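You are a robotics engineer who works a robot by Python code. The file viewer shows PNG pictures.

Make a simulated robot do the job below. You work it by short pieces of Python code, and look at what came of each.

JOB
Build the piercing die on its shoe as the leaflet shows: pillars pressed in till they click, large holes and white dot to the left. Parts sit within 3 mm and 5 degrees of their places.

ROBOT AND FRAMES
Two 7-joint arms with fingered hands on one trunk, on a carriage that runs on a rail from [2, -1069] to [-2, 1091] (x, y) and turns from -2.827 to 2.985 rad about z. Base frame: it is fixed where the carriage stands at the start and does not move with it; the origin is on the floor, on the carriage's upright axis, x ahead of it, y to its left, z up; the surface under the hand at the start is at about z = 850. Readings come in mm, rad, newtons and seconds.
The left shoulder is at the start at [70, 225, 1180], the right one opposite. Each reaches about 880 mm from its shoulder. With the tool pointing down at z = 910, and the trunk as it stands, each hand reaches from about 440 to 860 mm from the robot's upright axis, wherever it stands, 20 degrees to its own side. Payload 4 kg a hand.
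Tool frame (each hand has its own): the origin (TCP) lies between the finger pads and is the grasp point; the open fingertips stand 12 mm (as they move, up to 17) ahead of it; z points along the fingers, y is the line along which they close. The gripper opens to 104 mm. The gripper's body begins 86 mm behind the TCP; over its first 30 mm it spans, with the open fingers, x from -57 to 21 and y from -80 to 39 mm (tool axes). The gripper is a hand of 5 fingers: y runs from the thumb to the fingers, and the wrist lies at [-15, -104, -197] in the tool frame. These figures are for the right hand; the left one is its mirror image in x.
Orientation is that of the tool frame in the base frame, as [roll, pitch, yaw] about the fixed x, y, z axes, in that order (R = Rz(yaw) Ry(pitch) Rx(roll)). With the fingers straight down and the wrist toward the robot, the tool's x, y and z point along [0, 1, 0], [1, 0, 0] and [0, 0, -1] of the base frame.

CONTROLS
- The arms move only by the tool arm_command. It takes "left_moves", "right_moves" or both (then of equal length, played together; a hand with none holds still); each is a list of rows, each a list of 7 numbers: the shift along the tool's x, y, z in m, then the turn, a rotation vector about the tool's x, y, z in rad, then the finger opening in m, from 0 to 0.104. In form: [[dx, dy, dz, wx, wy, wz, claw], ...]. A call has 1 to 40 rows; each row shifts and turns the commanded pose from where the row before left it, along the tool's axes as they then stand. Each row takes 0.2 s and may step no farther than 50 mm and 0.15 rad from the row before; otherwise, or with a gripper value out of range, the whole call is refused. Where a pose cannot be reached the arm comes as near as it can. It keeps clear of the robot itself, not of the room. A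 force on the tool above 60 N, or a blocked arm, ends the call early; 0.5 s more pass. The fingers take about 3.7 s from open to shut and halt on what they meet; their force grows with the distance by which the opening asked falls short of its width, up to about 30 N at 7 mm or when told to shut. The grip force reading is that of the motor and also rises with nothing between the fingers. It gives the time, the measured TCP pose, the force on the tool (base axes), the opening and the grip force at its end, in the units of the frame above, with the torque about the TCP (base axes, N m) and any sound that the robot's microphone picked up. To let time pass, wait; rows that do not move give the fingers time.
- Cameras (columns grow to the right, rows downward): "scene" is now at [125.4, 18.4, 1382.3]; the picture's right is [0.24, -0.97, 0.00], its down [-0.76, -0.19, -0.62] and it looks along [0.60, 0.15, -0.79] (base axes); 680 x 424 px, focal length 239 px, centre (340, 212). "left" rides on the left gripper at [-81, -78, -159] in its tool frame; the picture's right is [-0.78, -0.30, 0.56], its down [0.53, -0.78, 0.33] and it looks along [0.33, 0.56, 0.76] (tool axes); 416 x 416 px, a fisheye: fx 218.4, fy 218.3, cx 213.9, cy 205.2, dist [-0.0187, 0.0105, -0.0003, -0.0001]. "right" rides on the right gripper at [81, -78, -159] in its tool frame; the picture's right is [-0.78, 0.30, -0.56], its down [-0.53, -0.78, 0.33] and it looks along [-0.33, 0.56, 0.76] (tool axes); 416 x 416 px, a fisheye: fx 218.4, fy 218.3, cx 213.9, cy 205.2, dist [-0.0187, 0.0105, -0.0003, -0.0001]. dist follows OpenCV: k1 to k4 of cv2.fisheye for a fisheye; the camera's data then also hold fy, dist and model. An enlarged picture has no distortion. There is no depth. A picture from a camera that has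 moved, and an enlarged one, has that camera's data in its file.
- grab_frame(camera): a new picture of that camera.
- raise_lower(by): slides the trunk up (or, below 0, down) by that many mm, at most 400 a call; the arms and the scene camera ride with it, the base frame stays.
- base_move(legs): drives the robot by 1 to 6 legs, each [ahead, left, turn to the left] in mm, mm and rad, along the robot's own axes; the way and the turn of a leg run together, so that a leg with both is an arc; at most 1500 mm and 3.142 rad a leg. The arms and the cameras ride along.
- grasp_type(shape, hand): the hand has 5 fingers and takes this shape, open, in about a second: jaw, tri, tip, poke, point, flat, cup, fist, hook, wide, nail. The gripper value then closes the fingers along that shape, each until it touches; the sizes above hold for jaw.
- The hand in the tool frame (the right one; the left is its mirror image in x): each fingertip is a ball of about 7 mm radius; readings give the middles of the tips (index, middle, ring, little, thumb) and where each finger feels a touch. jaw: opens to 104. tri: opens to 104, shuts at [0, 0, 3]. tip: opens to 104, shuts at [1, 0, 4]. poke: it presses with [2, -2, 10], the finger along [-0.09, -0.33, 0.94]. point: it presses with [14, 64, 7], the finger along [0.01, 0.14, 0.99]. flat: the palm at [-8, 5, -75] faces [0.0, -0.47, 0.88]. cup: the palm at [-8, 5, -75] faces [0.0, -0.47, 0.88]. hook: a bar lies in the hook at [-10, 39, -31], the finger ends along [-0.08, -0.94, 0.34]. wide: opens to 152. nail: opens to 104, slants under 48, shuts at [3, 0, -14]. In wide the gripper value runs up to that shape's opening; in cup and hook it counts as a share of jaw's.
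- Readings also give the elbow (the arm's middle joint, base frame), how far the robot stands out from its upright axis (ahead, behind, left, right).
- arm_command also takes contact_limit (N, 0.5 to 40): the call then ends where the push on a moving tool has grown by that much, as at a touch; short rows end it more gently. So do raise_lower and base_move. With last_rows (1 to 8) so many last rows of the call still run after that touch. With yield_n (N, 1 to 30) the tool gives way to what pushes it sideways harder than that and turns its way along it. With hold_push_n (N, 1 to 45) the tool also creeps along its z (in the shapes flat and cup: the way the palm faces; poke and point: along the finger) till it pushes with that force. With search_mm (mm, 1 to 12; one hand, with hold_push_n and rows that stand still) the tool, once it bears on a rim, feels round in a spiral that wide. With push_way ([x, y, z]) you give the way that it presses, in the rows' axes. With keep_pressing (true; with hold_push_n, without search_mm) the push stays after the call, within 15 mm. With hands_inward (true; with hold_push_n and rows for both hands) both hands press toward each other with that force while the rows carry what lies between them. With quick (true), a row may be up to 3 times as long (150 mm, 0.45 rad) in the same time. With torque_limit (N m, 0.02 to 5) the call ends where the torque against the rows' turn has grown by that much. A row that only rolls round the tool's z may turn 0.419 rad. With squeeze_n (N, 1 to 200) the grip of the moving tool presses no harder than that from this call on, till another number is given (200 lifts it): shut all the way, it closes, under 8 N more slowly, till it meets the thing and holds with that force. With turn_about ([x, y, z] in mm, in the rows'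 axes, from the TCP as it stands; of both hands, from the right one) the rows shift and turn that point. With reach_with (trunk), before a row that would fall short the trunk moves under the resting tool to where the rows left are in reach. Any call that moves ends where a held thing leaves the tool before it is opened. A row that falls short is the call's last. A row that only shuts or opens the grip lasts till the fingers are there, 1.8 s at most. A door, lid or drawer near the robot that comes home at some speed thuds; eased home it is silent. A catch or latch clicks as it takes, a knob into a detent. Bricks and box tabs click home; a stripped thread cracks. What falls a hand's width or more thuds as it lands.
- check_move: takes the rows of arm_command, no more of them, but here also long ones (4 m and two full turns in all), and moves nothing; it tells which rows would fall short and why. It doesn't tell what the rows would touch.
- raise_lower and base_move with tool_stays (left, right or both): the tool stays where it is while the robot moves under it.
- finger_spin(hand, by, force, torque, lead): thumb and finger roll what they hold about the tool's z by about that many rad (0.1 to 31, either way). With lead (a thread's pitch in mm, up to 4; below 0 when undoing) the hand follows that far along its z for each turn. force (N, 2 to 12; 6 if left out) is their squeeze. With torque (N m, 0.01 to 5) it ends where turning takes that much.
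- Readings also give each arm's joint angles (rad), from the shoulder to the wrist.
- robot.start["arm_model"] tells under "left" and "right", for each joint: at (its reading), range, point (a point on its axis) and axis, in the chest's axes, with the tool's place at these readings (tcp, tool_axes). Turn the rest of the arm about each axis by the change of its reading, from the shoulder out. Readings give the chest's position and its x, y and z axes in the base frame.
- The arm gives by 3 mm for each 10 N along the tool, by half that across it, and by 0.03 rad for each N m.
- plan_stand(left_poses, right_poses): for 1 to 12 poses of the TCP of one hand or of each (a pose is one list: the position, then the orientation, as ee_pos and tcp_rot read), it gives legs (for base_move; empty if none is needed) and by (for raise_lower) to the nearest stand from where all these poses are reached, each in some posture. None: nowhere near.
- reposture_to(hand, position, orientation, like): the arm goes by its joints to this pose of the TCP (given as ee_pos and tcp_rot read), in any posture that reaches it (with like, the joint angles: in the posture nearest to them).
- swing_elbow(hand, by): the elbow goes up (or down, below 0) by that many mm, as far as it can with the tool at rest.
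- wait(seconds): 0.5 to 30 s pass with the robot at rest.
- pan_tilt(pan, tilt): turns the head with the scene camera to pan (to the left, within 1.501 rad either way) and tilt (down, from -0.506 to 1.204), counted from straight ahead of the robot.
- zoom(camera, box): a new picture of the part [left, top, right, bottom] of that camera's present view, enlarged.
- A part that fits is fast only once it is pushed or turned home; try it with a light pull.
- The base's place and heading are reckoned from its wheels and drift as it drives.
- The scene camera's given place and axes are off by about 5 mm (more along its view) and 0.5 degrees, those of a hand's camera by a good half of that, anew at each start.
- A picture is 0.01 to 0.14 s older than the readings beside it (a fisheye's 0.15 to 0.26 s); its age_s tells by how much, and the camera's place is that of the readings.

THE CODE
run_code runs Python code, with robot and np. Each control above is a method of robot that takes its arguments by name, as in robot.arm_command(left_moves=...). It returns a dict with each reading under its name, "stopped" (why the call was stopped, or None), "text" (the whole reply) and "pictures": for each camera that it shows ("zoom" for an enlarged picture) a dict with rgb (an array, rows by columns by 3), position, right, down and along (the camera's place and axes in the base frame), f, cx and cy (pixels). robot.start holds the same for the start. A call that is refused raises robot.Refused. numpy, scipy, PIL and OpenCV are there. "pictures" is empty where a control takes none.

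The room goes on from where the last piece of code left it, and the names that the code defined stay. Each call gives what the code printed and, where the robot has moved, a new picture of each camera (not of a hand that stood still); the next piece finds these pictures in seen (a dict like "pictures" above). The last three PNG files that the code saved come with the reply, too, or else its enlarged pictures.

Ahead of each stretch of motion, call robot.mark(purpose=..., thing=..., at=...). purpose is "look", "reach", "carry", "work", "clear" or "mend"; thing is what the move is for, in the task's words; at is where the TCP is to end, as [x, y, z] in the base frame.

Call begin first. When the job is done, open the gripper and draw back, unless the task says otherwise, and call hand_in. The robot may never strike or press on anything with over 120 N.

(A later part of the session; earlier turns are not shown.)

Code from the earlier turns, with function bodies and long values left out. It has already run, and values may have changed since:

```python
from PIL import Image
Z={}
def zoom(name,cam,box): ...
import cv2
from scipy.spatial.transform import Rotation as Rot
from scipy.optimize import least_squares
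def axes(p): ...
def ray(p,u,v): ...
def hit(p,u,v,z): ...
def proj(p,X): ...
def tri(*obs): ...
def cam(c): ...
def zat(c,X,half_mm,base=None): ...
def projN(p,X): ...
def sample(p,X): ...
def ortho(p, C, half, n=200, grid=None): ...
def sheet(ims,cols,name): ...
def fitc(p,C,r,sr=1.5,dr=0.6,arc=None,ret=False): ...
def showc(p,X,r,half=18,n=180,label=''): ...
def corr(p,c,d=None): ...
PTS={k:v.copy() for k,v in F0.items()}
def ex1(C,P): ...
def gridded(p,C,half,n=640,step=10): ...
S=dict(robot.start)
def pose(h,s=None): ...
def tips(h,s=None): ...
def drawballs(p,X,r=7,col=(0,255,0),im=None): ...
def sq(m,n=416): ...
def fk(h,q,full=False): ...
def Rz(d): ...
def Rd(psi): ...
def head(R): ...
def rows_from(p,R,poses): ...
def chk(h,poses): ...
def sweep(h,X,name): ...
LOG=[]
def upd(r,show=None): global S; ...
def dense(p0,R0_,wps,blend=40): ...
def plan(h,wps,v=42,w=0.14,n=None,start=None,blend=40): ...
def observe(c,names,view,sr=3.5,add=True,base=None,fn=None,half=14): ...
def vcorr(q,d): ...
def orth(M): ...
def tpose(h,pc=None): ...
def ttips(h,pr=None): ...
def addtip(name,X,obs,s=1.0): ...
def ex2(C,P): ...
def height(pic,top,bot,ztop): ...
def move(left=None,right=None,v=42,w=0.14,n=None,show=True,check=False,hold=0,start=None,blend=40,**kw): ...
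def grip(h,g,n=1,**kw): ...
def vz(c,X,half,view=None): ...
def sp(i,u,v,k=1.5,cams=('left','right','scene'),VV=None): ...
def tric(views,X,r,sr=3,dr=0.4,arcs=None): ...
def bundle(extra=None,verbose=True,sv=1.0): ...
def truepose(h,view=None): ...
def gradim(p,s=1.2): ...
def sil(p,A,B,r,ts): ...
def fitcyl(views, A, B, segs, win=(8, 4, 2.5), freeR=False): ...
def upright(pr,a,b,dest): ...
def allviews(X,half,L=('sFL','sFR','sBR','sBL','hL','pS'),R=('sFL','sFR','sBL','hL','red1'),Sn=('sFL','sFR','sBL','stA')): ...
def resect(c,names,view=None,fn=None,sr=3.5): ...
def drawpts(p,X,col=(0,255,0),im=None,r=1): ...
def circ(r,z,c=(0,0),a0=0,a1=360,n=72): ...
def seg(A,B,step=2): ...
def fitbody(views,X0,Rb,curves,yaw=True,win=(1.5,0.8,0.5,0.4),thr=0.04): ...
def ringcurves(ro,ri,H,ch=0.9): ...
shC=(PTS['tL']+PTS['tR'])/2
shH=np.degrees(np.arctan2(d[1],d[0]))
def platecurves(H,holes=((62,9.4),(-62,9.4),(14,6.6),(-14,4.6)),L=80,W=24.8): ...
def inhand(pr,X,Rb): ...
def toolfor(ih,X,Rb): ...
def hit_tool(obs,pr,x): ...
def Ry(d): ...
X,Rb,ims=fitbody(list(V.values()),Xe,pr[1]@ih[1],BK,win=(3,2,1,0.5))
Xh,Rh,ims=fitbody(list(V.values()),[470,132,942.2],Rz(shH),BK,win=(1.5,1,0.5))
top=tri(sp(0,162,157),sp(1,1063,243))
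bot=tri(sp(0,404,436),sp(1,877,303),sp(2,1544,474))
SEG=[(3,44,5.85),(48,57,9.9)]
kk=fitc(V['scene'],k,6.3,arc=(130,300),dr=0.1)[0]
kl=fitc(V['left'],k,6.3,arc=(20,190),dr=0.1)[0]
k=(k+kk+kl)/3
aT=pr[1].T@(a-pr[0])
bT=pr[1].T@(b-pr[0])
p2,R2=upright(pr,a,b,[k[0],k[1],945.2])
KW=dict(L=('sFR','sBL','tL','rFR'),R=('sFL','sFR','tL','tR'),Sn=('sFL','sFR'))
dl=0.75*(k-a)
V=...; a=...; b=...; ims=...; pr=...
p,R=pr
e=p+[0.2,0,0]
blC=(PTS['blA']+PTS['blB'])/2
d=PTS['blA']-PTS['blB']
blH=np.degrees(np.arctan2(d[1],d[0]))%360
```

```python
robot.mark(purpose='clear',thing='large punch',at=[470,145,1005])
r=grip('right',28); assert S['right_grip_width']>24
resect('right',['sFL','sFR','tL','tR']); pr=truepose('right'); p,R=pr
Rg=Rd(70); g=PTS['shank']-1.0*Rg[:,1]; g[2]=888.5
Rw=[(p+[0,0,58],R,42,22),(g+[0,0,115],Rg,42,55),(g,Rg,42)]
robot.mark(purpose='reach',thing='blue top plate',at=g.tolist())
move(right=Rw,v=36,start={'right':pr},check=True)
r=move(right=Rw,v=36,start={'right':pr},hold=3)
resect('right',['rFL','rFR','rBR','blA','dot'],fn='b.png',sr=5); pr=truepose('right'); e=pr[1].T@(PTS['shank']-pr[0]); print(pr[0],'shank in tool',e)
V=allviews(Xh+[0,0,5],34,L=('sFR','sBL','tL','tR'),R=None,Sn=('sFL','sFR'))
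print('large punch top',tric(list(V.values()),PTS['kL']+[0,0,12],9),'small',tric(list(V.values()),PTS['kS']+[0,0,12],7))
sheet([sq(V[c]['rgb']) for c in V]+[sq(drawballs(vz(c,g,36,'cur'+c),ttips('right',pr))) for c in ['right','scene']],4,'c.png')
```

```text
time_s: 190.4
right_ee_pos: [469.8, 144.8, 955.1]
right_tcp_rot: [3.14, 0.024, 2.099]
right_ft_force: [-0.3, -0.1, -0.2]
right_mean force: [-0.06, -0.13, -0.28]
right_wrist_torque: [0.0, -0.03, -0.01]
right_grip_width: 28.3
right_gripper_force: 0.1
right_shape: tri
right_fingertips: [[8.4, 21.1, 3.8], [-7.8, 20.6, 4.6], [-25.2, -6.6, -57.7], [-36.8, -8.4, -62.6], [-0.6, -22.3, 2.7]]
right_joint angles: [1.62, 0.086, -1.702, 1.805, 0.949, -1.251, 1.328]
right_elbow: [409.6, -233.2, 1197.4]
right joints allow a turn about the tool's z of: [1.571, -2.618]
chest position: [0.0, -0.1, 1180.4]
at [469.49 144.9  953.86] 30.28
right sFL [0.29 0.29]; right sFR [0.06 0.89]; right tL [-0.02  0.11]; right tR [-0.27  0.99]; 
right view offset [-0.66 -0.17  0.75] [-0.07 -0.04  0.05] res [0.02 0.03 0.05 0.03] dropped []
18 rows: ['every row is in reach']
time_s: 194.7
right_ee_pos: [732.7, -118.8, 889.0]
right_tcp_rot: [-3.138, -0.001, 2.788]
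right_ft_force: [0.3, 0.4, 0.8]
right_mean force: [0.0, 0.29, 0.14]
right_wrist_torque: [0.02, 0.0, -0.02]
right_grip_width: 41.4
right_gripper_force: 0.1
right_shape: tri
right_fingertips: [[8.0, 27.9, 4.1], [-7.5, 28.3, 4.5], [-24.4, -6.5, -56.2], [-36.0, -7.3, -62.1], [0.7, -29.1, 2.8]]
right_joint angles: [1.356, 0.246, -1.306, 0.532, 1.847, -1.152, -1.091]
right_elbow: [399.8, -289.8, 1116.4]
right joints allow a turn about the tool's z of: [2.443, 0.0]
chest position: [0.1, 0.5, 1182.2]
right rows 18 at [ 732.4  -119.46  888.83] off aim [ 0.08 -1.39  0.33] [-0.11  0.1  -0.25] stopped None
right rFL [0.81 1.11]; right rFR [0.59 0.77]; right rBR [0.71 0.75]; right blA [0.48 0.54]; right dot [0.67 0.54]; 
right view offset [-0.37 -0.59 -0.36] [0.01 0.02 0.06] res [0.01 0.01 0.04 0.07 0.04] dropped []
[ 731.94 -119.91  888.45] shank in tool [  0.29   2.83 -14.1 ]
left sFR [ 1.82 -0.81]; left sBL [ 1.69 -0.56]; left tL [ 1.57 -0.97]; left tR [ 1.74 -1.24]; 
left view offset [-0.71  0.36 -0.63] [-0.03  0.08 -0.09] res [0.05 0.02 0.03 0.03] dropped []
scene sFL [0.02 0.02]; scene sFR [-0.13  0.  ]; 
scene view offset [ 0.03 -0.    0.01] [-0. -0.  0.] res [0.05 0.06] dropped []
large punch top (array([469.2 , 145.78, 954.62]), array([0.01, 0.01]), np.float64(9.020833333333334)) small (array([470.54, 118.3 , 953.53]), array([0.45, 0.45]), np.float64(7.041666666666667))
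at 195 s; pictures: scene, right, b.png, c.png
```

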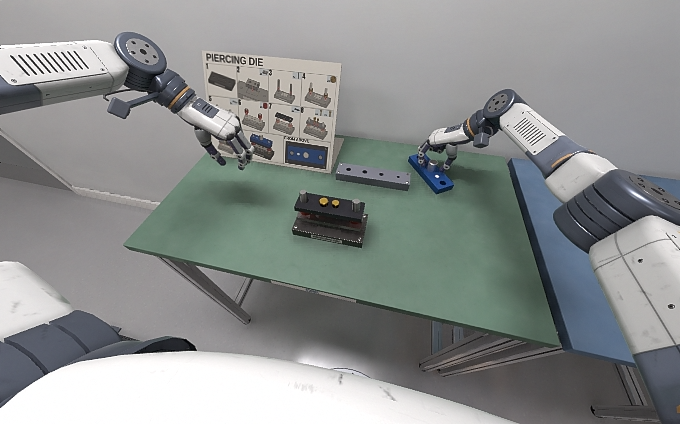

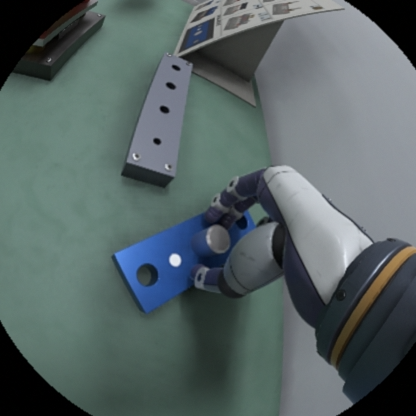

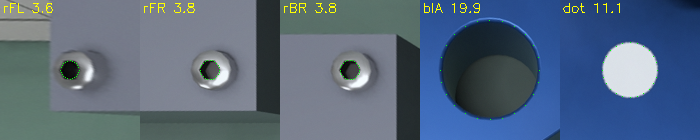

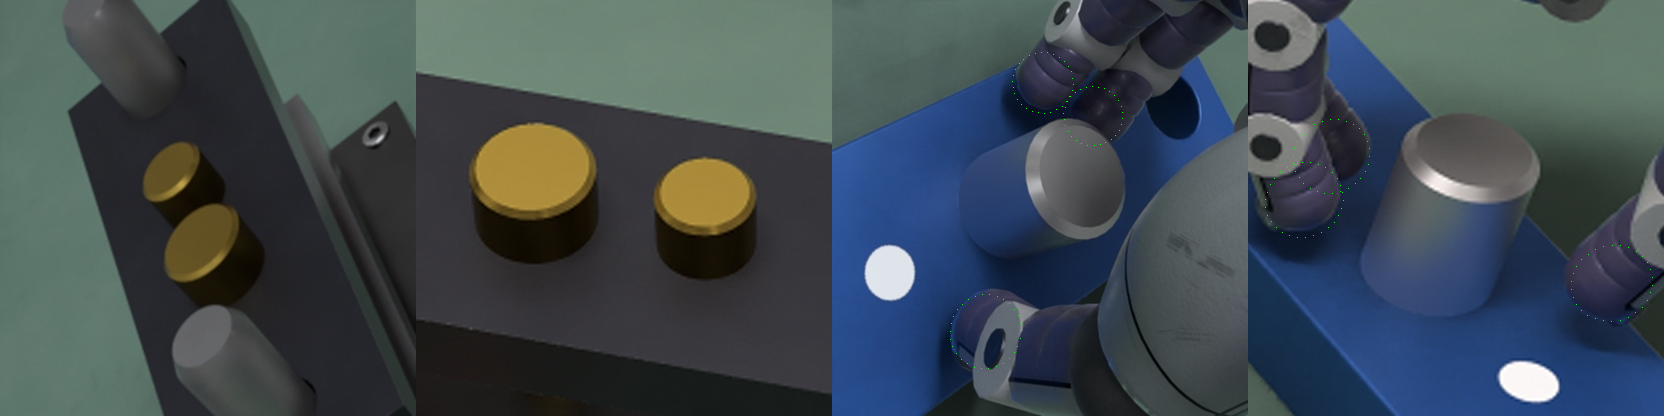

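```python
r=upd(robot.arm_command(right_moves=[[0.0,0.0016,0,0,0,0,0.0]]+[[0,0,0,0,0,0,0.0]]*7,squeeze_n=22),'right')
for i in range(3):
    if S['right_gripper_force']<18: r=grip('right',0,n=2)
assert S['right_gripper_force']>16
resect('right',['rFL','rFR','rBR']); pr=truepose('right'); p,R=pr
robot.mark(purpose='carry',thing='blue top plate',at=[shC[0],shC[1],982])
r=move(right=[(p+[0,0,17],R,0)],v=8,start={'right':pr},hold=3)
def bluecurves(c):
    L,W,H=80,24.9,21.8
    o=[circ(9.6,0,(x,0),n=48) for x in (62,-62)]+[circ(5.6,0.7,(33.1,0),n=36),circ(10.5,30.4,n=48)]
    o+=[seg([-L,s*W,0],[L,s*W,0]) for s in (1,-1)]+[seg([s*L,-W,0],[s*L,W,0]) for s in (1,-1)]
    for s in (1,-1):
        if s*c[1]>W+20: o.append(seg([-L,s*W,-H],[L,s*W,-H]))
        if s*c[0]>L+20: o.append(seg([s*L,-W,-H],[s*L,W,-H]))
    return o
V=allviews(blC+[0,0,14],70,L=None,R=('rFL','rFR','rBR'),Sn=('sFL','sFR','rFR'))
pr=truepose('right')
X,Rb,ims=fitbody(list(V.values()),blC+(pr[0]-p)-[0,0,1],Rz(blH),bluecurves,win=(5,4,3,2,1,0.5))
print('in tool',pr[1].T@(X-pr[0]))
sheet([cv2.resize(sq(m),(624,624),interpolation=cv2.INTER_CUBIC) for m in ims],2,'c.png')
```

```text
time_s: 196.8
right_ee_pos: [731.8, -119.1, 890.8]
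right_tcp_rot: [-3.138, -0.001, 2.788]
right_ft_force: [-0.4, -0.5, -0.1]
right_mean force: [0.01, -0.07, 0.26]
right_wrist_torque: [0.03, -0.03, 0.02]
right_grip_width: 17.7
right_gripper_force: 15.3
right_shape: tri
right_fingertips: [[8.4, 16.4, 4.1], [-8.7, 16.7, 4.0], [-24.1, -6.5, -61.6], [-35.8, -6.5, -66.4], [-0.3, -15.9, 3.4]]
right_touch: [[6.9, 12.2, 4.8], [-6.6, 10.6, 3.8], -, -, [0.4, -10.7, 2.5]]
right_joint angles: [1.358, 0.248, -1.306, 0.539, 1.847, -1.152, -1.087]
right_elbow: [397.9, -290.3, 1114.9]
right joints allow a turn about the tool's z of: [2.443, 0.0]
chest position: [0.1, 0.4, 1182.2]
time_s: 197.6
right_ee_pos: [731.8, -119.1, 890.8]
right_tcp_rot: [-3.138, -0.001, 2.788]
right_ft_force: [-0.4, 0.3, 0.2]
right_mean force: [-0.19, -0.49, -0.11]
right_wrist_torque: [-0.02, -0.01, 0.03]
right_grip_width: 17.7
right_gripper_force: 15.7
right_shape: tri
right_fingertips: [[8.1, 15.6, 3.8], [-8.7, 16.7, 4.0], [-25.4, -4.9, -65.0], [-36.9, -5.5, -69.3], [-0.3, -15.9, 3.4]]
right_touch: [[6.5, 12.0, 3.7], [-7.1, 11.2, 4.0], -, -, [0.3, -11.5, 2.7]]
right_joint angles: [1.358, 0.248, -1.306, 0.539, 1.847, -1.152, -1.087]
right_elbow: [397.9, -290.3, 1114.9]
right joints allow a turn about the tool's z of: [2.443, 0.0]
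chest position: [0.1, 0.4, 1182.2]
at [ 730.86 -119.45  889.53] 69.79
time_s: 198.1
right_ee_pos: [731.8, -119.1, 890.8]
right_tcp_rot: [-3.138, -0.001, 2.788]
right_ft_force: [-0.1, -0.1, -0.4]
right_mean force: [-0.59, -0.57, -0.1]
right_wrist_torque: [0.01, 0.03, 0.04]
right_grip_width: 17.7
right_gripper_force: 15.6
right_shape: tri
right_fingertips: [[8.1, 15.6, 3.8], [-8.7, 16.7, 4.0], [-24.6, -5.4, -65.5], [-36.8, -5.2, -71.9], [-0.3, -15.9, 3.4]]
right_touch: [[7.5, 12.4, 3.7], [-7.0, 10.7, 4.8], -, -, [0.7, -10.6, 2.6]]
right_joint angles: [1.358, 0.248, -1.306, 0.539, 1.847, -1.152, -1.087]
right_elbow: [397.9, -290.3, 1114.9]
right joints allow a turn about the tool's z of: [2.443, 0.0]
chest position: [0.1, 0.4, 1182.2]
at [ 730.87 -119.45  889.54] 69.79
time_s: 198.6
right_ee_pos: [731.8, -119.1, 890.8]
right_tcp_rot: [-3.138, -0.001, 2.788]
right_ft_force: [-0.1, -0.2, -1.0]
right_mean force: [-0.28, -0.36, 0.66]
right_wrist_torque: [0.01, -0.03, 0.01]
right_grip_width: 17.7
right_gripper_force: 15.4
right_shape: tri
right_fingertips: [[8.1, 15.6, 3.8], [-8.7, 16.7, 4.0], [-24.6, -5.4, -65.5], [-36.8, -5.2, -71.9], [-0.3, -15.9, 3.4]]
right_touch: [[7.2, 12.0, 3.9], [-7.9, 11.1, 4.3], -, -, [-0.4, -10.7, 2.6]]
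right_joint angles: [1.358, 0.248, -1.306, 0.539, 1.847, -1.152, -1.087]
right_elbow: [397.9, -290.3, 1114.9]
right joints allow a turn about the tool's z of: [2.443, 0.0]
chest position: [0.1, 0.4, 1182.2]
at [ 730.87 -119.45  889.54] 69.79
Traceback (most recent call last):
  File "code88", line 5, in <module>
    assert S['right_gripper_force']>16
           ^^^^^^^^^^^^^^^^^^^^^^^^^^^
AssertionError
at 199 s; pictures: scene, right
```

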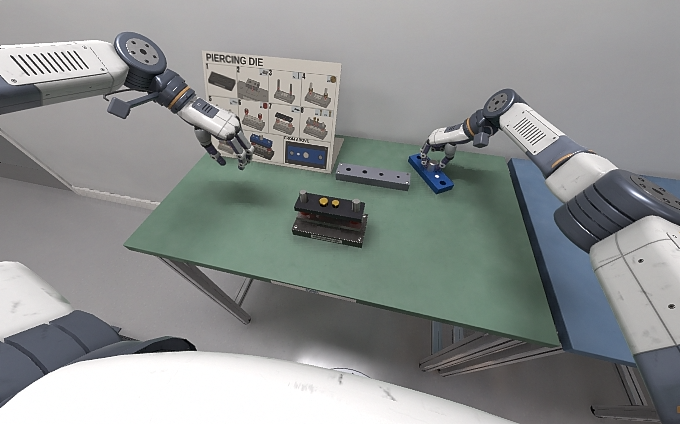

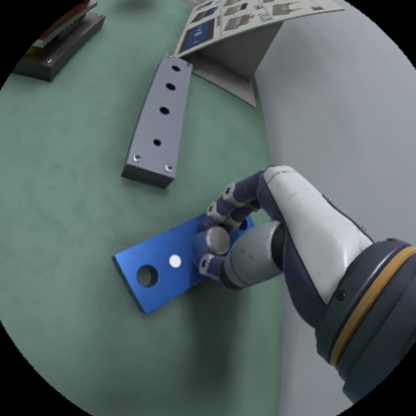

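```python
resect('right',['rFL','rFR','rBR']); pr=truepose('right'); p,R=pr
robot.mark(purpose='carry',thing='blue top plate',at=[shC[0],shC[1],982])
r=move(right=[(p+[0,0,17],R,0)],v=8,start={'right':pr},hold=3)
def bluecurves(c):
    L,W,H=80,24.9,21.8
    o=[circ(9.6,0,(x,0),n=48) for x in (62,-62)]+[circ(5.6,0.7,(33.1,0),n=36),circ(10.5,30.4,n=48)]
    o+=[seg([-L,s*W,0],[L,s*W,0]) for s in (1,-1)]+[seg([s*L,-W,0],[s*L,W,0]) for s in (1,-1)]
    for s in (1,-1):
        if s*c[1]>W+20: o.append(seg([-L,s*W,-H],[L,s*W,-H]))
        if s*c[0]>L+20: o.append(seg([s*L,-W,-H],[s*L,W,-H]))
    return o
V=allviews(blC+[0,0,14],70,L=None,R=('rFL','rFR','rBR'),Sn=('sFL','sFR','rFR'))
pr=truepose('right')
X,Rb,ims=fitbody(list(V.values()),blC+(pr[0]-p)-[0,0,1],Rz(blH),bluecurves,win=(5,4,3,2,1,0.5))
print('in tool',pr[1].T@(X-pr[0]))
sheet([cv2.resize(sq(m),(624,624),interpolation=cv2.INTER_CUBIC) for m in ims],2,'c.png')
```

```text
right rFL [-0.35  0.21]; right rFR [-0.55 -0.13]; right rBR [-0.46 -0.15]; 
right view offset [ 0.61  0.29 -0.22] [-0.01 -0.01  0.04] res [0.02 0.03 0.01] dropped []
time_s: 200.3
right_ee_pos: [733.2, -118.1, 905.3]
right_tcp_rot: [-3.138, -0.003, 2.788]
right_ft_force: [0.6, -0.7, -4.8]
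right_mean force: [-0.06, -0.41, -5.49]
right_wrist_torque: [-0.07, -0.01, -0.02]
right_grip_width: 15.9
right_gripper_force: 22.0
right_shape: tri
right_fingertips: [[8.3, 15.3, 3.3], [-10.3, 15.0, 4.0], [-24.6, -5.4, -65.5], [-36.8, -5.2, -71.9], [-0.3, -15.9, 3.4]]
right_touch: [[6.6, 11.9, 3.3], [-7.7, 11.2, 3.8], -, -, [-0.6, -11.2, 2.8]]
right_joint angles: [1.395, 0.262, -1.361, 0.565, 1.894, -1.154, -1.061]
right_elbow: [398.0, -294.9, 1125.6]
right joints allow a turn about the tool's z of: [2.443, 0.0]
chest position: [2.0, -0.2, 1180.7]
right rows 5 at [ 733.3  -118.    904.08] off aim [ 1.83  1.1  -2.25] [-0.03  0.02 -0.01] stopped None
right rFL [ 0.73 -2.14]; right rFR [ 0.77 -0.52]; right rBR [ 0.56 -0.49]; 
right view offset [-0.86 -0.37  1.06] [ 0.05  0.02 -0.  ] res [0.02 0.01 0.02] dropped []
scene sFL [ 0.06 -0.02]; scene sFR [-0.06 -0.02]; scene rFR [ 0.04 -0.06]; 
scene view offset [ 0.02  0.01 -0.02] [-0.  0.  0.] res [0.04 0.06 0.02] dropped []
body at [ 734.02 -116.45  887.28] tilt (x,y) [-3.89  7.4 ] x-heading -147.83 inliers 262 / 333
in tool [-0.95  2.27 17.87]
at 200 s; pictures: scene, right, c.png
```

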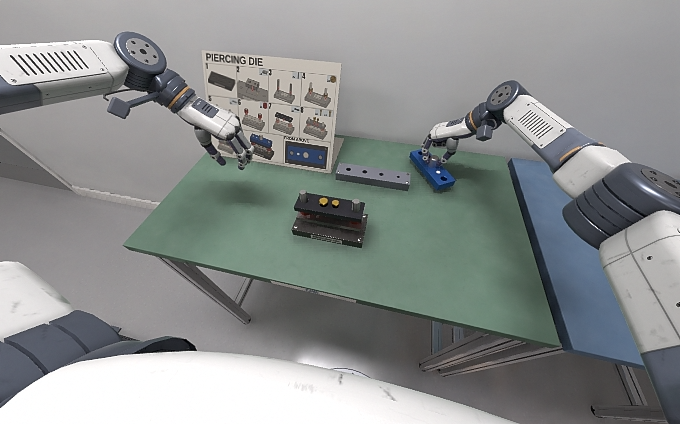

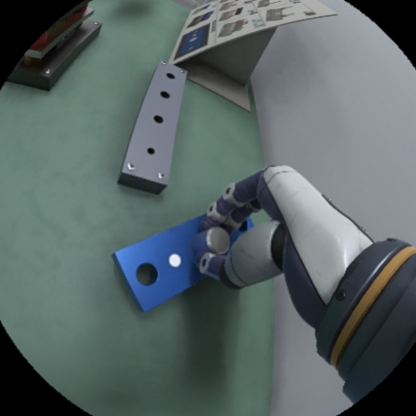

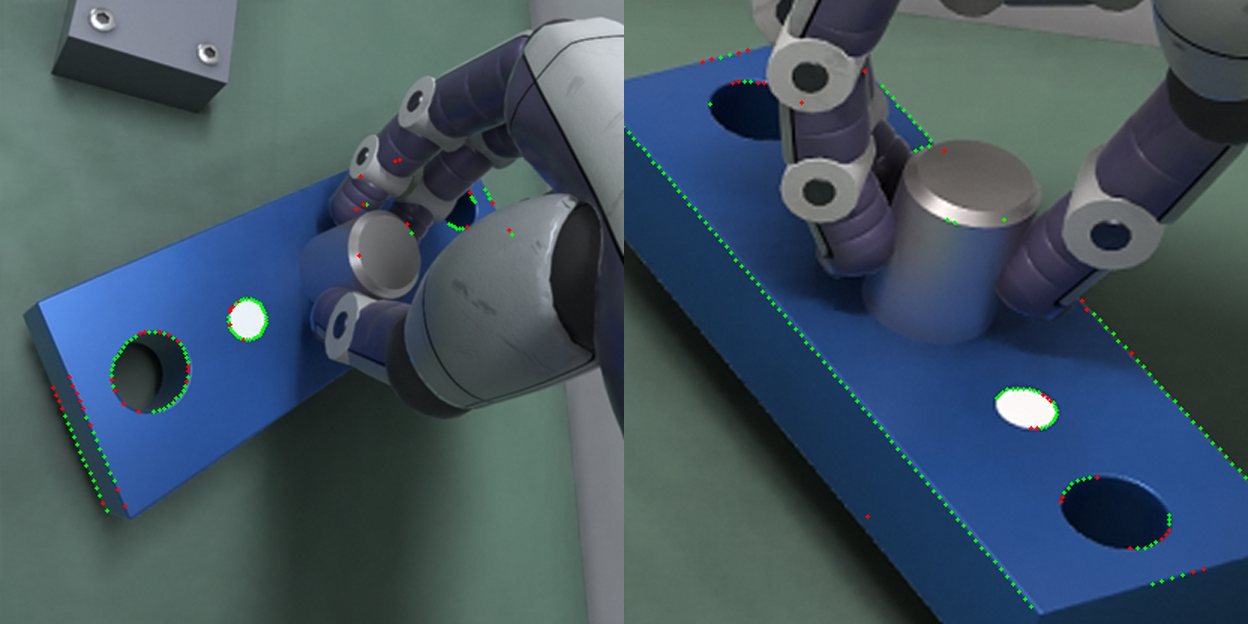

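```python
VV=dict(V); cams=('right','scene')
def pnp(obs,X0,R0_):
    def res(x):
        R=Rot.from_rotvec(x[3:]).as_matrix()@R0_
        return np.concatenate([np.cross(ray(*o)[1],X0+x[:3]+R@np.array(B,float)-ray(*o)[0]) for B,o in obs])
    s=least_squares(res,np.zeros(6)); print('pnp res',np.linalg.norm(s.fun.reshape(-1,3),axis=1))
    return X0+s.x[:3],Rot.from_rotvec(s.x[3:]).as_matrix()@R0_
q=lambda i,u,v: sp(i,u,v,cams=cams)
X,Rb=pnp([((0,0,30.4),q(0,390,252)),((0,0,30.4),q(1,973,177)),((33.1,0,.7),q(0,247,319)),((33.1,0,.7),q(1,1026,408)),((62,0,0),q(0,151,372)),((62,0,0),q(1,1115,512)),((80,-24.9,0),q(0,39,302)),((80,-24.9,0),q(1,1041,613)),((80,24.9,0),q(0,131,518))],X,Rz(blH))
print(X,np.degrees(Rb[:2,2]))
X,Rb,ims=fitbody(list(V.values()),X,Rb,bluecurves,win=(1,0.7,0.5))
print('in tool',pr[1].T@(X-pr[0]))
sheet([cv2.resize(sq(m),(624,624),interpolation=cv2.INTER_CUBIC) for m in ims],2,'c.png')
```

```text
pnp res [0.39 0.42 0.7  0.45 0.53 0.3  1.84 1.01 2.89]
[ 734.73 -117.79  886.86] [-0.3   3.86]
body at [ 734.64 -117.18  887.39] tilt (x,y) [-0.72  1.93] x-heading -148.84 inliers 259 / 339
in tool [-1.78  1.8  17.76]
at 200 s; pictures: c.png
```

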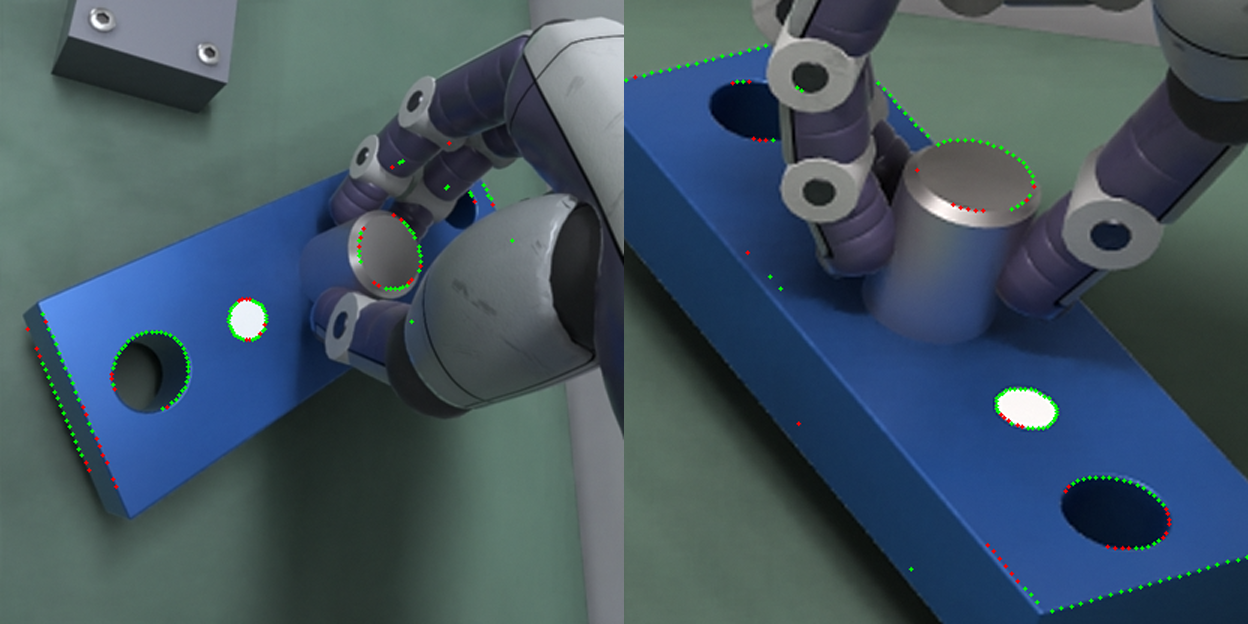

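```python
Sc=corr(Z['blue'],'scene'); zt=PTS['dot'][2]; print(PTS['dot'],np.linalg.norm((PTS['dot']-blC)[:2]))
cs=[hit(Sc,u,v,zt) for u,v in [(412,360),(548,318),(290,44),(165,78)]]
print([Rz(blH).T@(c-blC) for c in cs])
def bluecurves(c):
    L,W,H=80,27,22
    o=[circ(9.6,-0.5,(x,0),n=48) for x in (62,-62)]+[circ(5.6,0.2,(33.1,0),n=36),circ(10.5,29.9,n=48)]
    o+=[seg([-L,s*W,0],[L,s*W,0]) for s in (1,-1)]+[seg([s*L,-W,0],[s*L,W,0]) for s in (1,-1)]
    for s in (1,-1):
        if s*c[1]>W+20: o.append(seg([-L,s*W,-H],[L,s*W,-H]))
        if s*c[0]>L+20: o.append(seg([s*L,-W,-H],[s*L,W,-H]))
    return o
X,Rb,ims=fitbody(list(V.values()),X,Rb,bluecurves,win=(1.5,1,0.7,0.5))
print('in tool',pr[1].T@(X-pr[0]))
sheet([cv2.resize(sq(m),(624,624),interpolation=cv2.INTER_CUBIC) for m in ims],2,'c.png')
ih=inhand(pr,X,Rb)
W=[toolfor(ih,X+[-8,0,45],Rz(211)),toolfor(ih,[620,-30,1022],Rz(155)),toolfor(ih,[shC[0],shC[1],1020],Rz(shH)),toolfor(ih,[shC[0],shC[1],1003],Rz(shH))]
Rw=[(*W[0],0,22),(*W[1],0,60),(*W[2],0,16),(*W[3],0)]
print(head(W[3][1]))
PL=move(right=Rw,v=26,w=0.11,start={'right':pr},check=True)
PL=move(right=Rw+[(*toolfor(ih,[shC[0],shC[1],962],Rz(shH)),0)],v=26,w=0.11,start={'right':pr},check=True)
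```

```text
[ 705.29 -135.64  872.93] 32.98422864193355
[array([ 80.29, -28.42,   0.76]), array([80.45, 26.62,  0.76]), array([-78.51,  27.44,   0.76]), array([-78.22, -28.39,   0.76])]
body at [ 734.07 -116.16  887.6 ] tilt (x,y) [-0.75  2.06] x-heading -147.63 inliers 380 / 496
in tool [-0.9   2.56 17.54]
-52.39270168817329
25 rows: ['every row is in reach']
27 rows: ['every row is in reach']
at 200 s; pictures: scene, c.png
```

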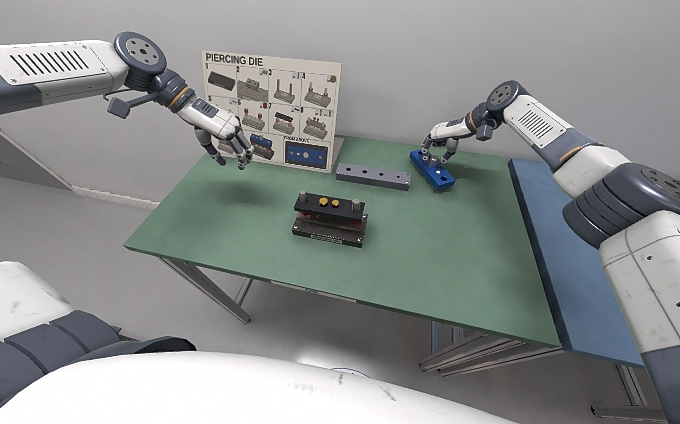

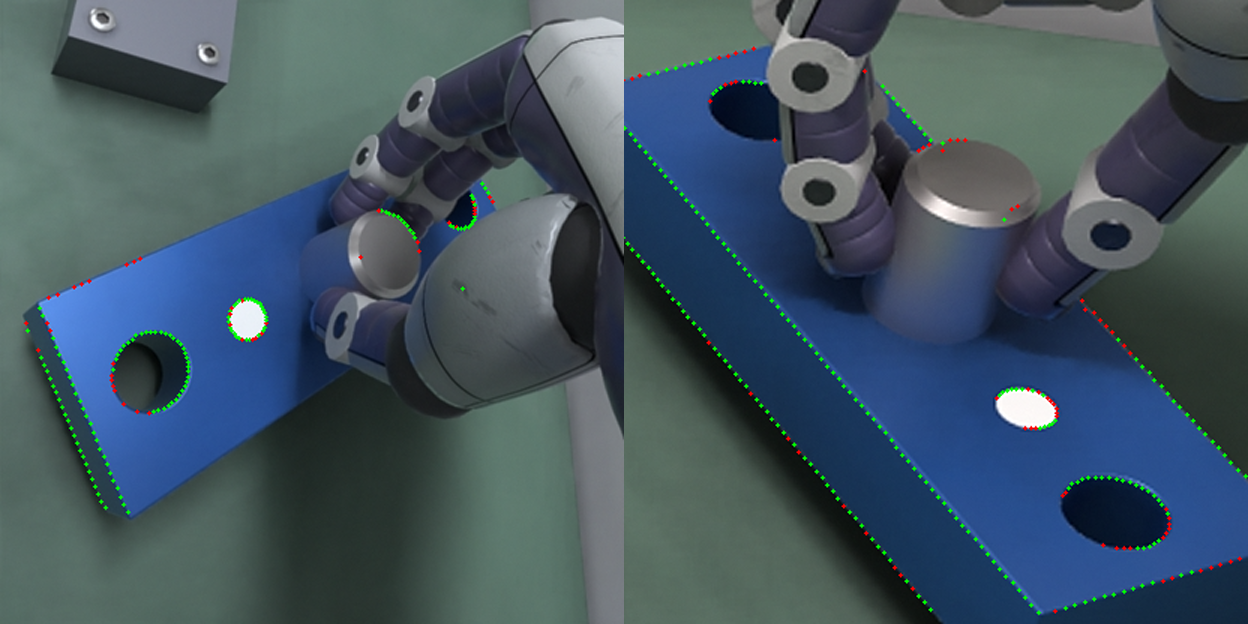

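```python
def bluecurves(c):
    L,W,H=79.8,27.8,22
    o=[circ(9.6,-0.5,(x,0),n=48) for x in (62,-62)]+[circ(5.6,0.2,(33.0,0),n=36),circ(10.5,29.9,n=48)]
    o+=[seg([-L,s*W,0],[L,s*W,0]) for s in (1,-1)]+[seg([s*L,-W,0],[s*L,W,0]) for s in (1,-1)]
    for s in (1,-1):
        if s*c[1]>W+20: o.append(seg([-L,s*W,-H],[L,s*W,-H]))
        if s*c[0]>L+20: o.append(seg([s*L,-W,-H],[s*L,W,-H]))
    return o
X,Rb,ims=fitbody(list(V.values()),X,Rb,bluecurves,win=(1.5,1,0.7,0.5))
ih=inhand(pr,X,Rb)
W=[toolfor(ih,X+[-8,0,45],Rz(211)),toolfor(ih,[620,-30,1022],Rz(155)),toolfor(ih,[shC[0],shC[1],1020],Rz(shH)),toolfor(ih,[shC[0],shC[1],1003],Rz(shH))]
Rw=[(*W[0],0,22),(*W[1],0,60),(*W[2],0,16),(*W[3],0)]
r=move(right=Rw,v=26,w=0.11,start={'right':pr},hold=4)
KW=dict(L=('sFR','sBL','rFR','rBR','rFL'),R=('sBR','sBL','sFL'),Sn=('sFL','sFR'))
V=allviews(np.array([shC[0],shC[1],998]),80,**KW)
pr=truepose('right')
X,Rb,ims=fitbody(list(V.values()),pr[0]+pr[1]@ih[0],pr[1]@ih[1],bluecurves,win=(4,3,2,1,0.5))
print('in tool',pr[1].T@(X-pr[0]),'off',X-shC)
sheet([cv2.resize(sq(m),(624,624),interpolation=cv2.INTER_CUBIC) for m in ims],3,'c.png')
```

```text
body at [ 733.94 -116.37  887.86] tilt (x,y) [0.   0.68] x-heading -147.58 inliers 493 / 649
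time_s: 206.2
right_ee_pos: [469.7, 136.6, 1020.9]
right_tcp_rot: [3.128, -0.008, 0.658]
right_ft_force: [-0.1, -0.2, -4.8]
right_mean force: [0.22, 0.06, -5.28]
right_wrist_torque: [0.0, 0.02, 0.03]
right_grip_width: 15.3
right_gripper_force: 22.0
right_shape: tri
right_fingertips: [[9.1, 14.7, 2.5], [-10.3, 15.0, 4.0], [-24.6, -5.4, -65.5], [-36.8, -5.2, -71.9], [-1.5, -16.0, 2.9]]
right_touch: [[5.6, 12.1, 3.1], [-8.1, 12.2, 3.8], -, -, [-1.1, -10.8, 2.5]]
right_joint angles: [1.782, -0.291, -1.669, 1.34, 1.398, -1.991, 2.457]
right_elbow: [383.5, -111.2, 1246.0]
right joints allow a turn about the tool's z of: [0.175, -4.189]
chest position: [1.7, 0.1, 1180.5]
right rows 25 at [ 470.41  137.77 1019.61] off aim [ 1.3   3.16 -0.66] [-0.06 -0.24  0.13] stopped None
left sFR [-0.82  0.56]; left sBL [-0.94  0.06]; left rFR [-1.37  0.62]; left rBR [-1.48  0.77]; left rFL [-2.97  2.32]; 
left view offset [0.65 0.46 0.61] [-0.01  0.    0.02] res [0.03 0.02 0.05 0.04] dropped ['rFL']
right sBR [3.5  1.37]; right sBL [0.71 0.21]; right sFL [0.9  0.19]; 
right view offset [-0.65 -0.09  0.65] [-0.01  0.02 -0.01] res [0.02 0.02] dropped ['sBR']
scene sFL [0. 0.]; scene sFR [-0.08  0.  ]; 
scene view offset [ 0.02 -0.    0.01] [-0. -0.  0.] res [0.03 0.03] dropped []
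body at [ 469.83  134.95 1002.74] tilt (x,y) [0.43 0.01] x-heading 91.81 inliers 648 / 874
in tool [-1.68  2.02 17.55] off [-0.2   2.76 31.12]
at 206 s; pictures: scene, right, c.png
```

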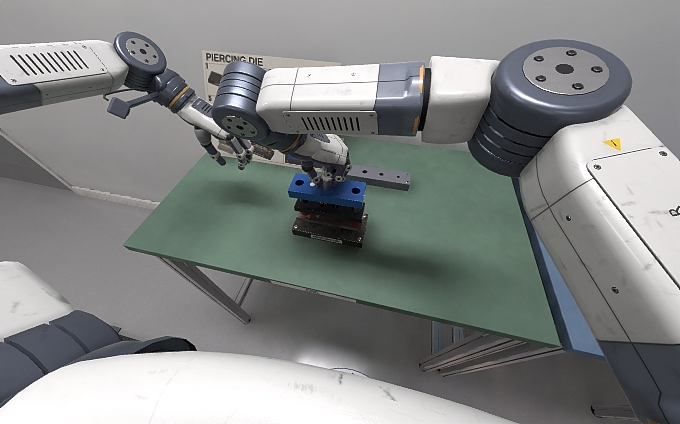

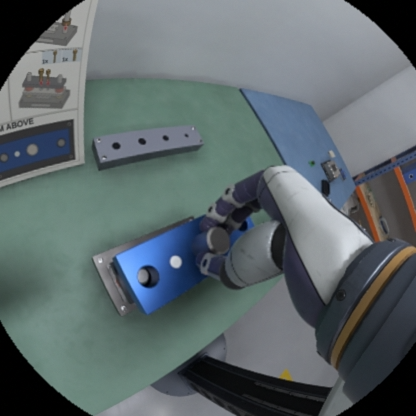

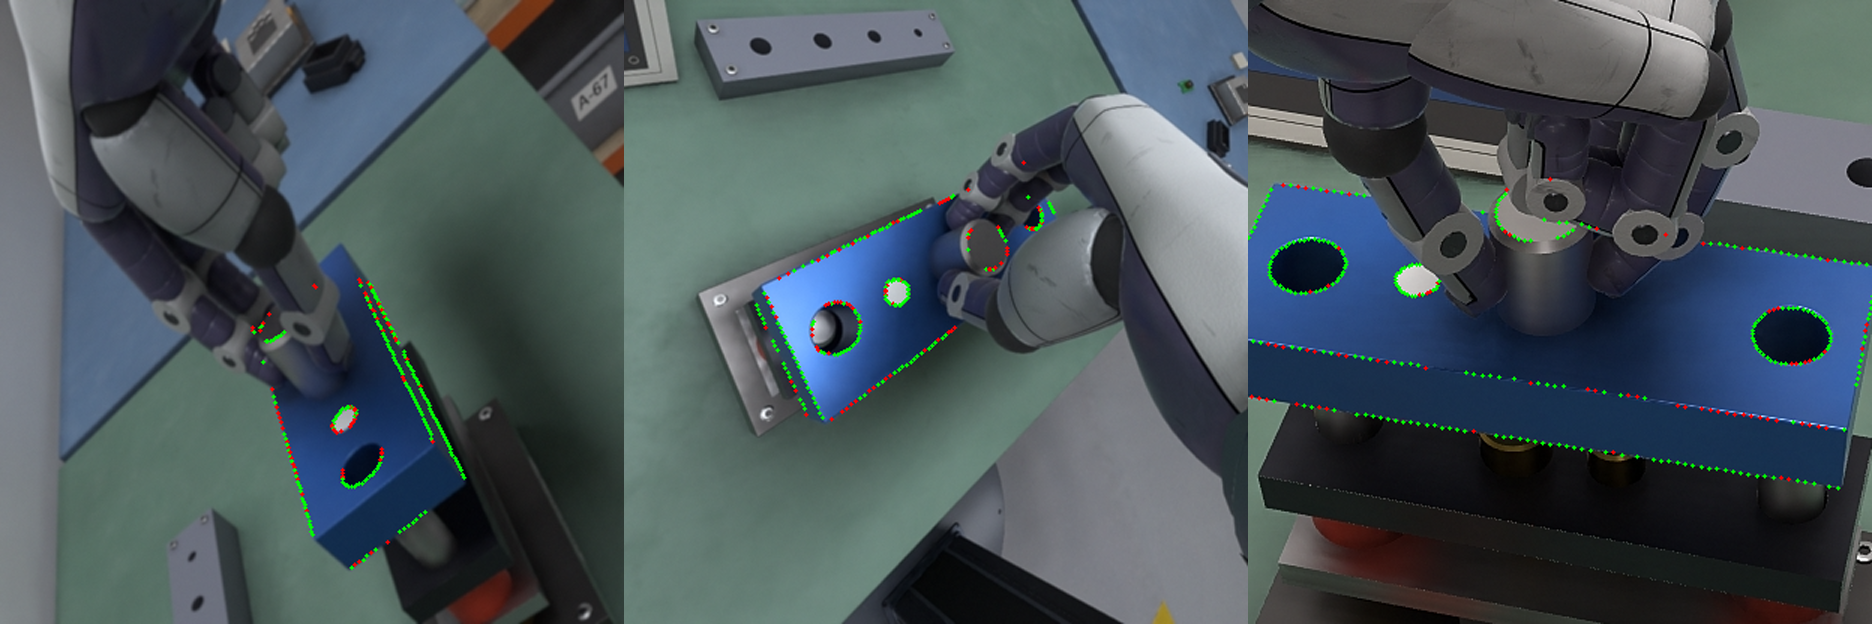

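```python
ih=inhand(pr,X,Rb)
pA,RA=toolfor(ih,[shC[0],shC[1],997.5],Rz(shH)); pB,RB=toolfor(ih,[shC[0],shC[1],962.5],Rz(shH))
robot.mark(purpose='carry',thing='blue top plate',at=pB.tolist())
PL=plan('right',[(pA,RA,0,1.5),(pB,RB,0)],3.5,0.015,None,pr)
c=robot.check_move(right_moves=rows_from(*pr,PL)); print(c['text'].split('\n')[0]); assert c['text'].startswith('every row')
r=move(right=[(pA,RA,0,1.5),(pB,RB,0)],v=3.5,w=0.015,start={'right':pr},contact_limit=6,hold=2)
KW=dict(L=('sFR','sBL','rFR','rBR'),R=('rFL','rFR','sBL','sFL'),Sn=('sFL','sFR'))
resect('right',KW['R']); pr=truepose('right'); Xe=pr[0]+pr[1]@ih[0]
V=allviews(Xe,80,**KW)
X,Rb,ims=fitbody(list(V.values()),Xe,pr[1]@ih[1],bluecurves,win=(3,2,1,0.5))
print('in tool',pr[1].T@(X-pr[0]),'off',X-shC)
sheet([cv2.resize(sq(m),(624,624),interpolation=cv2.INTER_CUBIC) for m in ims],3,'c.png')
```

```text
every row is in reach
time_s: 210.0
right_ee_pos: [469.2, 132.8, 981.4]
right_tcp_rot: [3.128, -0.014, 0.628]
right_ft_force: [0.2, -0.4, -4.4]
right_wrist_torque: [0.03, 0.02, 0.01]
right_grip_width: 15.1
right_gripper_force: 22.0
right_shape: tri
right_fingertips: [[7.4, 14.7, 3.9], [-10.3, 15.0, 4.0], [-24.6, -5.4, -65.5], [-36.8, -5.2, -71.9], [-1.5, -16.0, 2.9]]
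right_touch: [[4.7, 12.2, 2.5], [-7.5, 12.8, 3.6], -, -, [-1.3, -10.5, 2.2]]
right_joint angles: [1.721, -0.295, -1.728, 1.349, 1.375, -1.953, 2.52]
right_elbow: [387.4, -107.6, 1223.9]
right joints allow a turn about the tool's z of: [0.349, -4.363]
chest position: [1.6, 0.0, 1180.8]
stopped in row 16 (right hand): the force on the tool changed by as much as was asked; the commanded pose now lies on the row's line, as far along as the tool got
right rows 15 at [470.68 134.05 982.05] off aim [ 0.85 -0.86  2.02] [ 0.04  0.1  -0.15] stopped stopped in row 16 (right hand): the force on the tool changed by as much as was asked; the commanded pose now lies on the row's line, as far along as the tool got
right rFL [ 1.33 -0.87]; right rFR [ 1.28 -1.31]; right sBL [ 1.22 -0.8 ]; right sFL [ 1.29 -0.72]; 
right view offset [-1.04  0.52  0.05] [0.05 0.05 0.04] res [0.06 0.04 0.04 0.04] dropped []
left sFR [-0.79  0.3 ]; left sBL [-0.84 -0.17]; left rFR [-1.22  0.28]; left rBR [-1.27  0.36]; 
left view offset [0.66 0.57 0.41] [-0.02  0.01  0.02] res [0.03 0.03 0.04 0.03] dropped []
right rFL [ 1.31 -0.86]; right rFR [ 1.29 -1.31]; right sBL [ 1.24 -0.83]; right sFL [ 1.29 -0.73]; 
right view offset [-1.08  0.51  0.06] [0.06 0.04 0.03] res [0.07 0.04 0.04 0.03] dropped []
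scene sFL [-0.02  0.  ]; scene sFR [-0.04  0.04]; 
scene view offset [ 0.   -0.02  0.03] [-0. -0.  0.] res [0.01 0.02] dropped []
body at [469.45 131.92 964.32] tilt (x,y) [ 0.19 -0.13] x-heading 90.25 inliers 575 / 832
in tool [-1.96  1.93 17.69] off [-0.58 -0.27 -7.29]
at 210 s; pictures: scene, right, c.png
```

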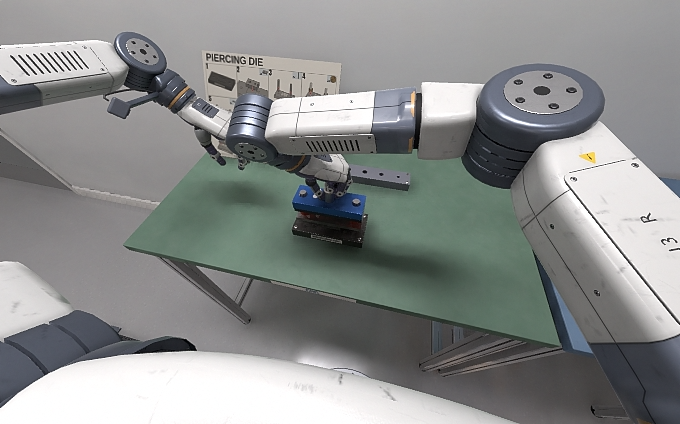

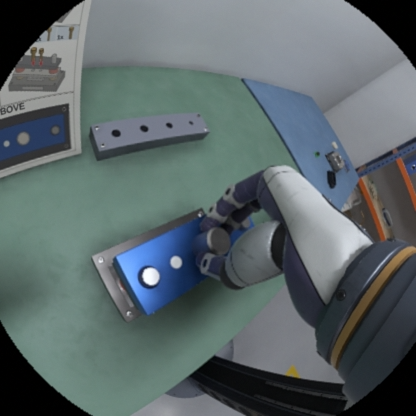

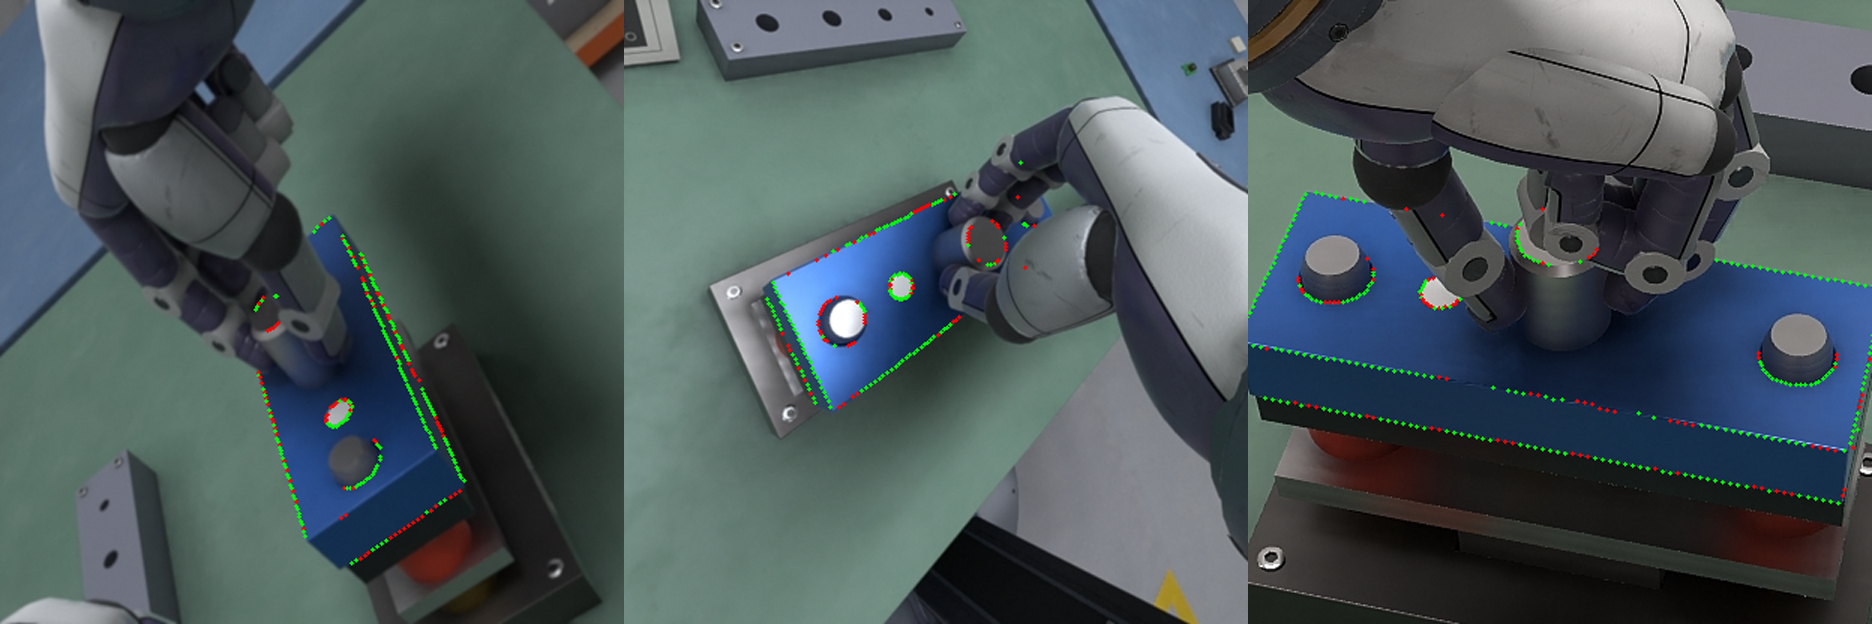

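```python
p,R=pr
Rw=[(p+[0,0,55],Rz(6)@R,50,18),([530,-160,1075],Rd(15),60)]
PL=plan('right',Rw,34,0.14,None,pr); c=robot.check_move(right_moves=rows_from(*pr,PL)); print(c['text'].split('\n')[0]); assert c['text'].startswith('every row')
robot.mark(purpose='clear',thing='blue top plate',at=[530,-160,1075])
r=grip('right',40); assert S['right_grip_width']>36
r=move(right=Rw,v=34,start={'right':pr},hold=2)
V=allviews(np.array([470,132,935.]),95,L=('sFR','sBL','rFR','rBR','tL'),R=None,Sn=('sFL','sFR','rFR'))
X,Rb,ims=fitbody(list(V.values()),X,Rb,bluecurves,win=(2,1,0.5)); print('off',X-shC)
print(tric(list(V.values()),PTS['tL'],7,sr=1.5),fitc(V['scene'],PTS['tR'],7,sr=1.5))
print([(l['time_s'],l.get('heard')) for l in LOG if l.get('heard')])
lf=robot.zoom(camera='scene',box=[238,130,288,162])['pictures']['zoom']['rgb']
Image.fromarray(np.hstack([V['scene']['rgb'],lf])).save('a.png')
Image.fromarray(cv2.resize(V['left']['rgb'],(832,832),interpolation=cv2.INTER_CUBIC)).save('b.png')
```

```text
every row is in reach
time_s: 211.3
right_ee_pos: [469.2, 132.9, 981.4]
right_tcp_rot: [3.126, -0.016, 0.627]
right_ft_force: [-0.4, 0.3, 1.1]
right_mean force: [0.24, -0.18, -0.79]
right_wrist_torque: [-0.01, 0.03, 0.01]
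right_grip_width: 40.7
right_gripper_force: 0.1
right_shape: tri
right_fingertips: [[8.1, 27.7, 3.8], [-8.9, 27.1, 4.7], [-24.6, -6.7, -57.9], [-36.7, -8.8, -63.5], [-0.6, -27.9, 3.4]]
right_joint angles: [1.721, -0.295, -1.728, 1.347, 1.374, -1.953, 2.52]
right_elbow: [382.4, -105.4, 1221.3]
right joints allow a turn about the tool's z of: [0.349, -4.363]
chest position: [0.3, -1.6, 1181.4]
at [470.7  134.01 981.96] -54.14
time_s: 214.7
right_ee_pos: [529.5, -160.1, 1074.6]
right_tcp_rot: [3.137, -0.001, 1.834]
right_ft_force: [-0.1, -0.1, -0.3]
right_mean force: [-0.48, 0.31, 0.41]
right_wrist_torque: [0.01, 0.01, 0.01]
right_grip_width: 57.6
right_gripper_force: 0.0
right_shape: tri
right_fingertips: [[7.8, 36.3, 4.4], [-9.1, 36.7, 4.2], [-25.0, -6.9, -56.2], [-36.0, -8.3, -62.0], [-1.1, -37.9, 3.1]]
right_joint angles: [1.888, 0.923, -1.655, 2.059, 1.306, -1.223, 0.953]
right_elbow: [279.2, -484.9, 1248.5]
right joints allow a turn about the tool's z of: [2.618, -3.491]
chest position: [0.2, -0.4, 1179.4]
right rows 14 at [ 529.96 -160.2  1075.26] off aim [-0.04 -0.2   0.26] [ 0.28 -0.21 -0.01] stopped None
left sFR [-0.11 -1.11]; left sBL [-0.24 -0.88]; left rFR [ 0.11 -1.43]; left rBR [ 0.23 -1.37]; left tL [-0.17 -0.71]; 
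left view offset [0.25 0.54 0.38] [ 0.08  0.   -0.01] res [0.02 0.05 0.05 0.05 0.03] dropped []
scene sFL [0.06 0.08]; scene sFR [-0.09  0.04]; scene rFR [0.02 0.04]; 
scene view offset [ 0.03 -0.03 -0.02] [-0.  0.  0.] res [0.05 0.07 0.02] dropped []
body at [469.46 132.02 964.32] tilt (x,y) [ 0.16 -0.04] x-heading 90.19 inliers 532 / 737
off [-0.57 -0.18 -7.29]
(array([469.85, 194.2 , 971.55]), array([0.05, 0.05]), np.float64(7.0625)) (array([470.25,  70.2 , 971.62]), np.float64(7.041666666666667))
[(31.6, 'snap'), (49.9, 'snap')]
at 215 s; pictures: scene, right, a.png, b.png
```

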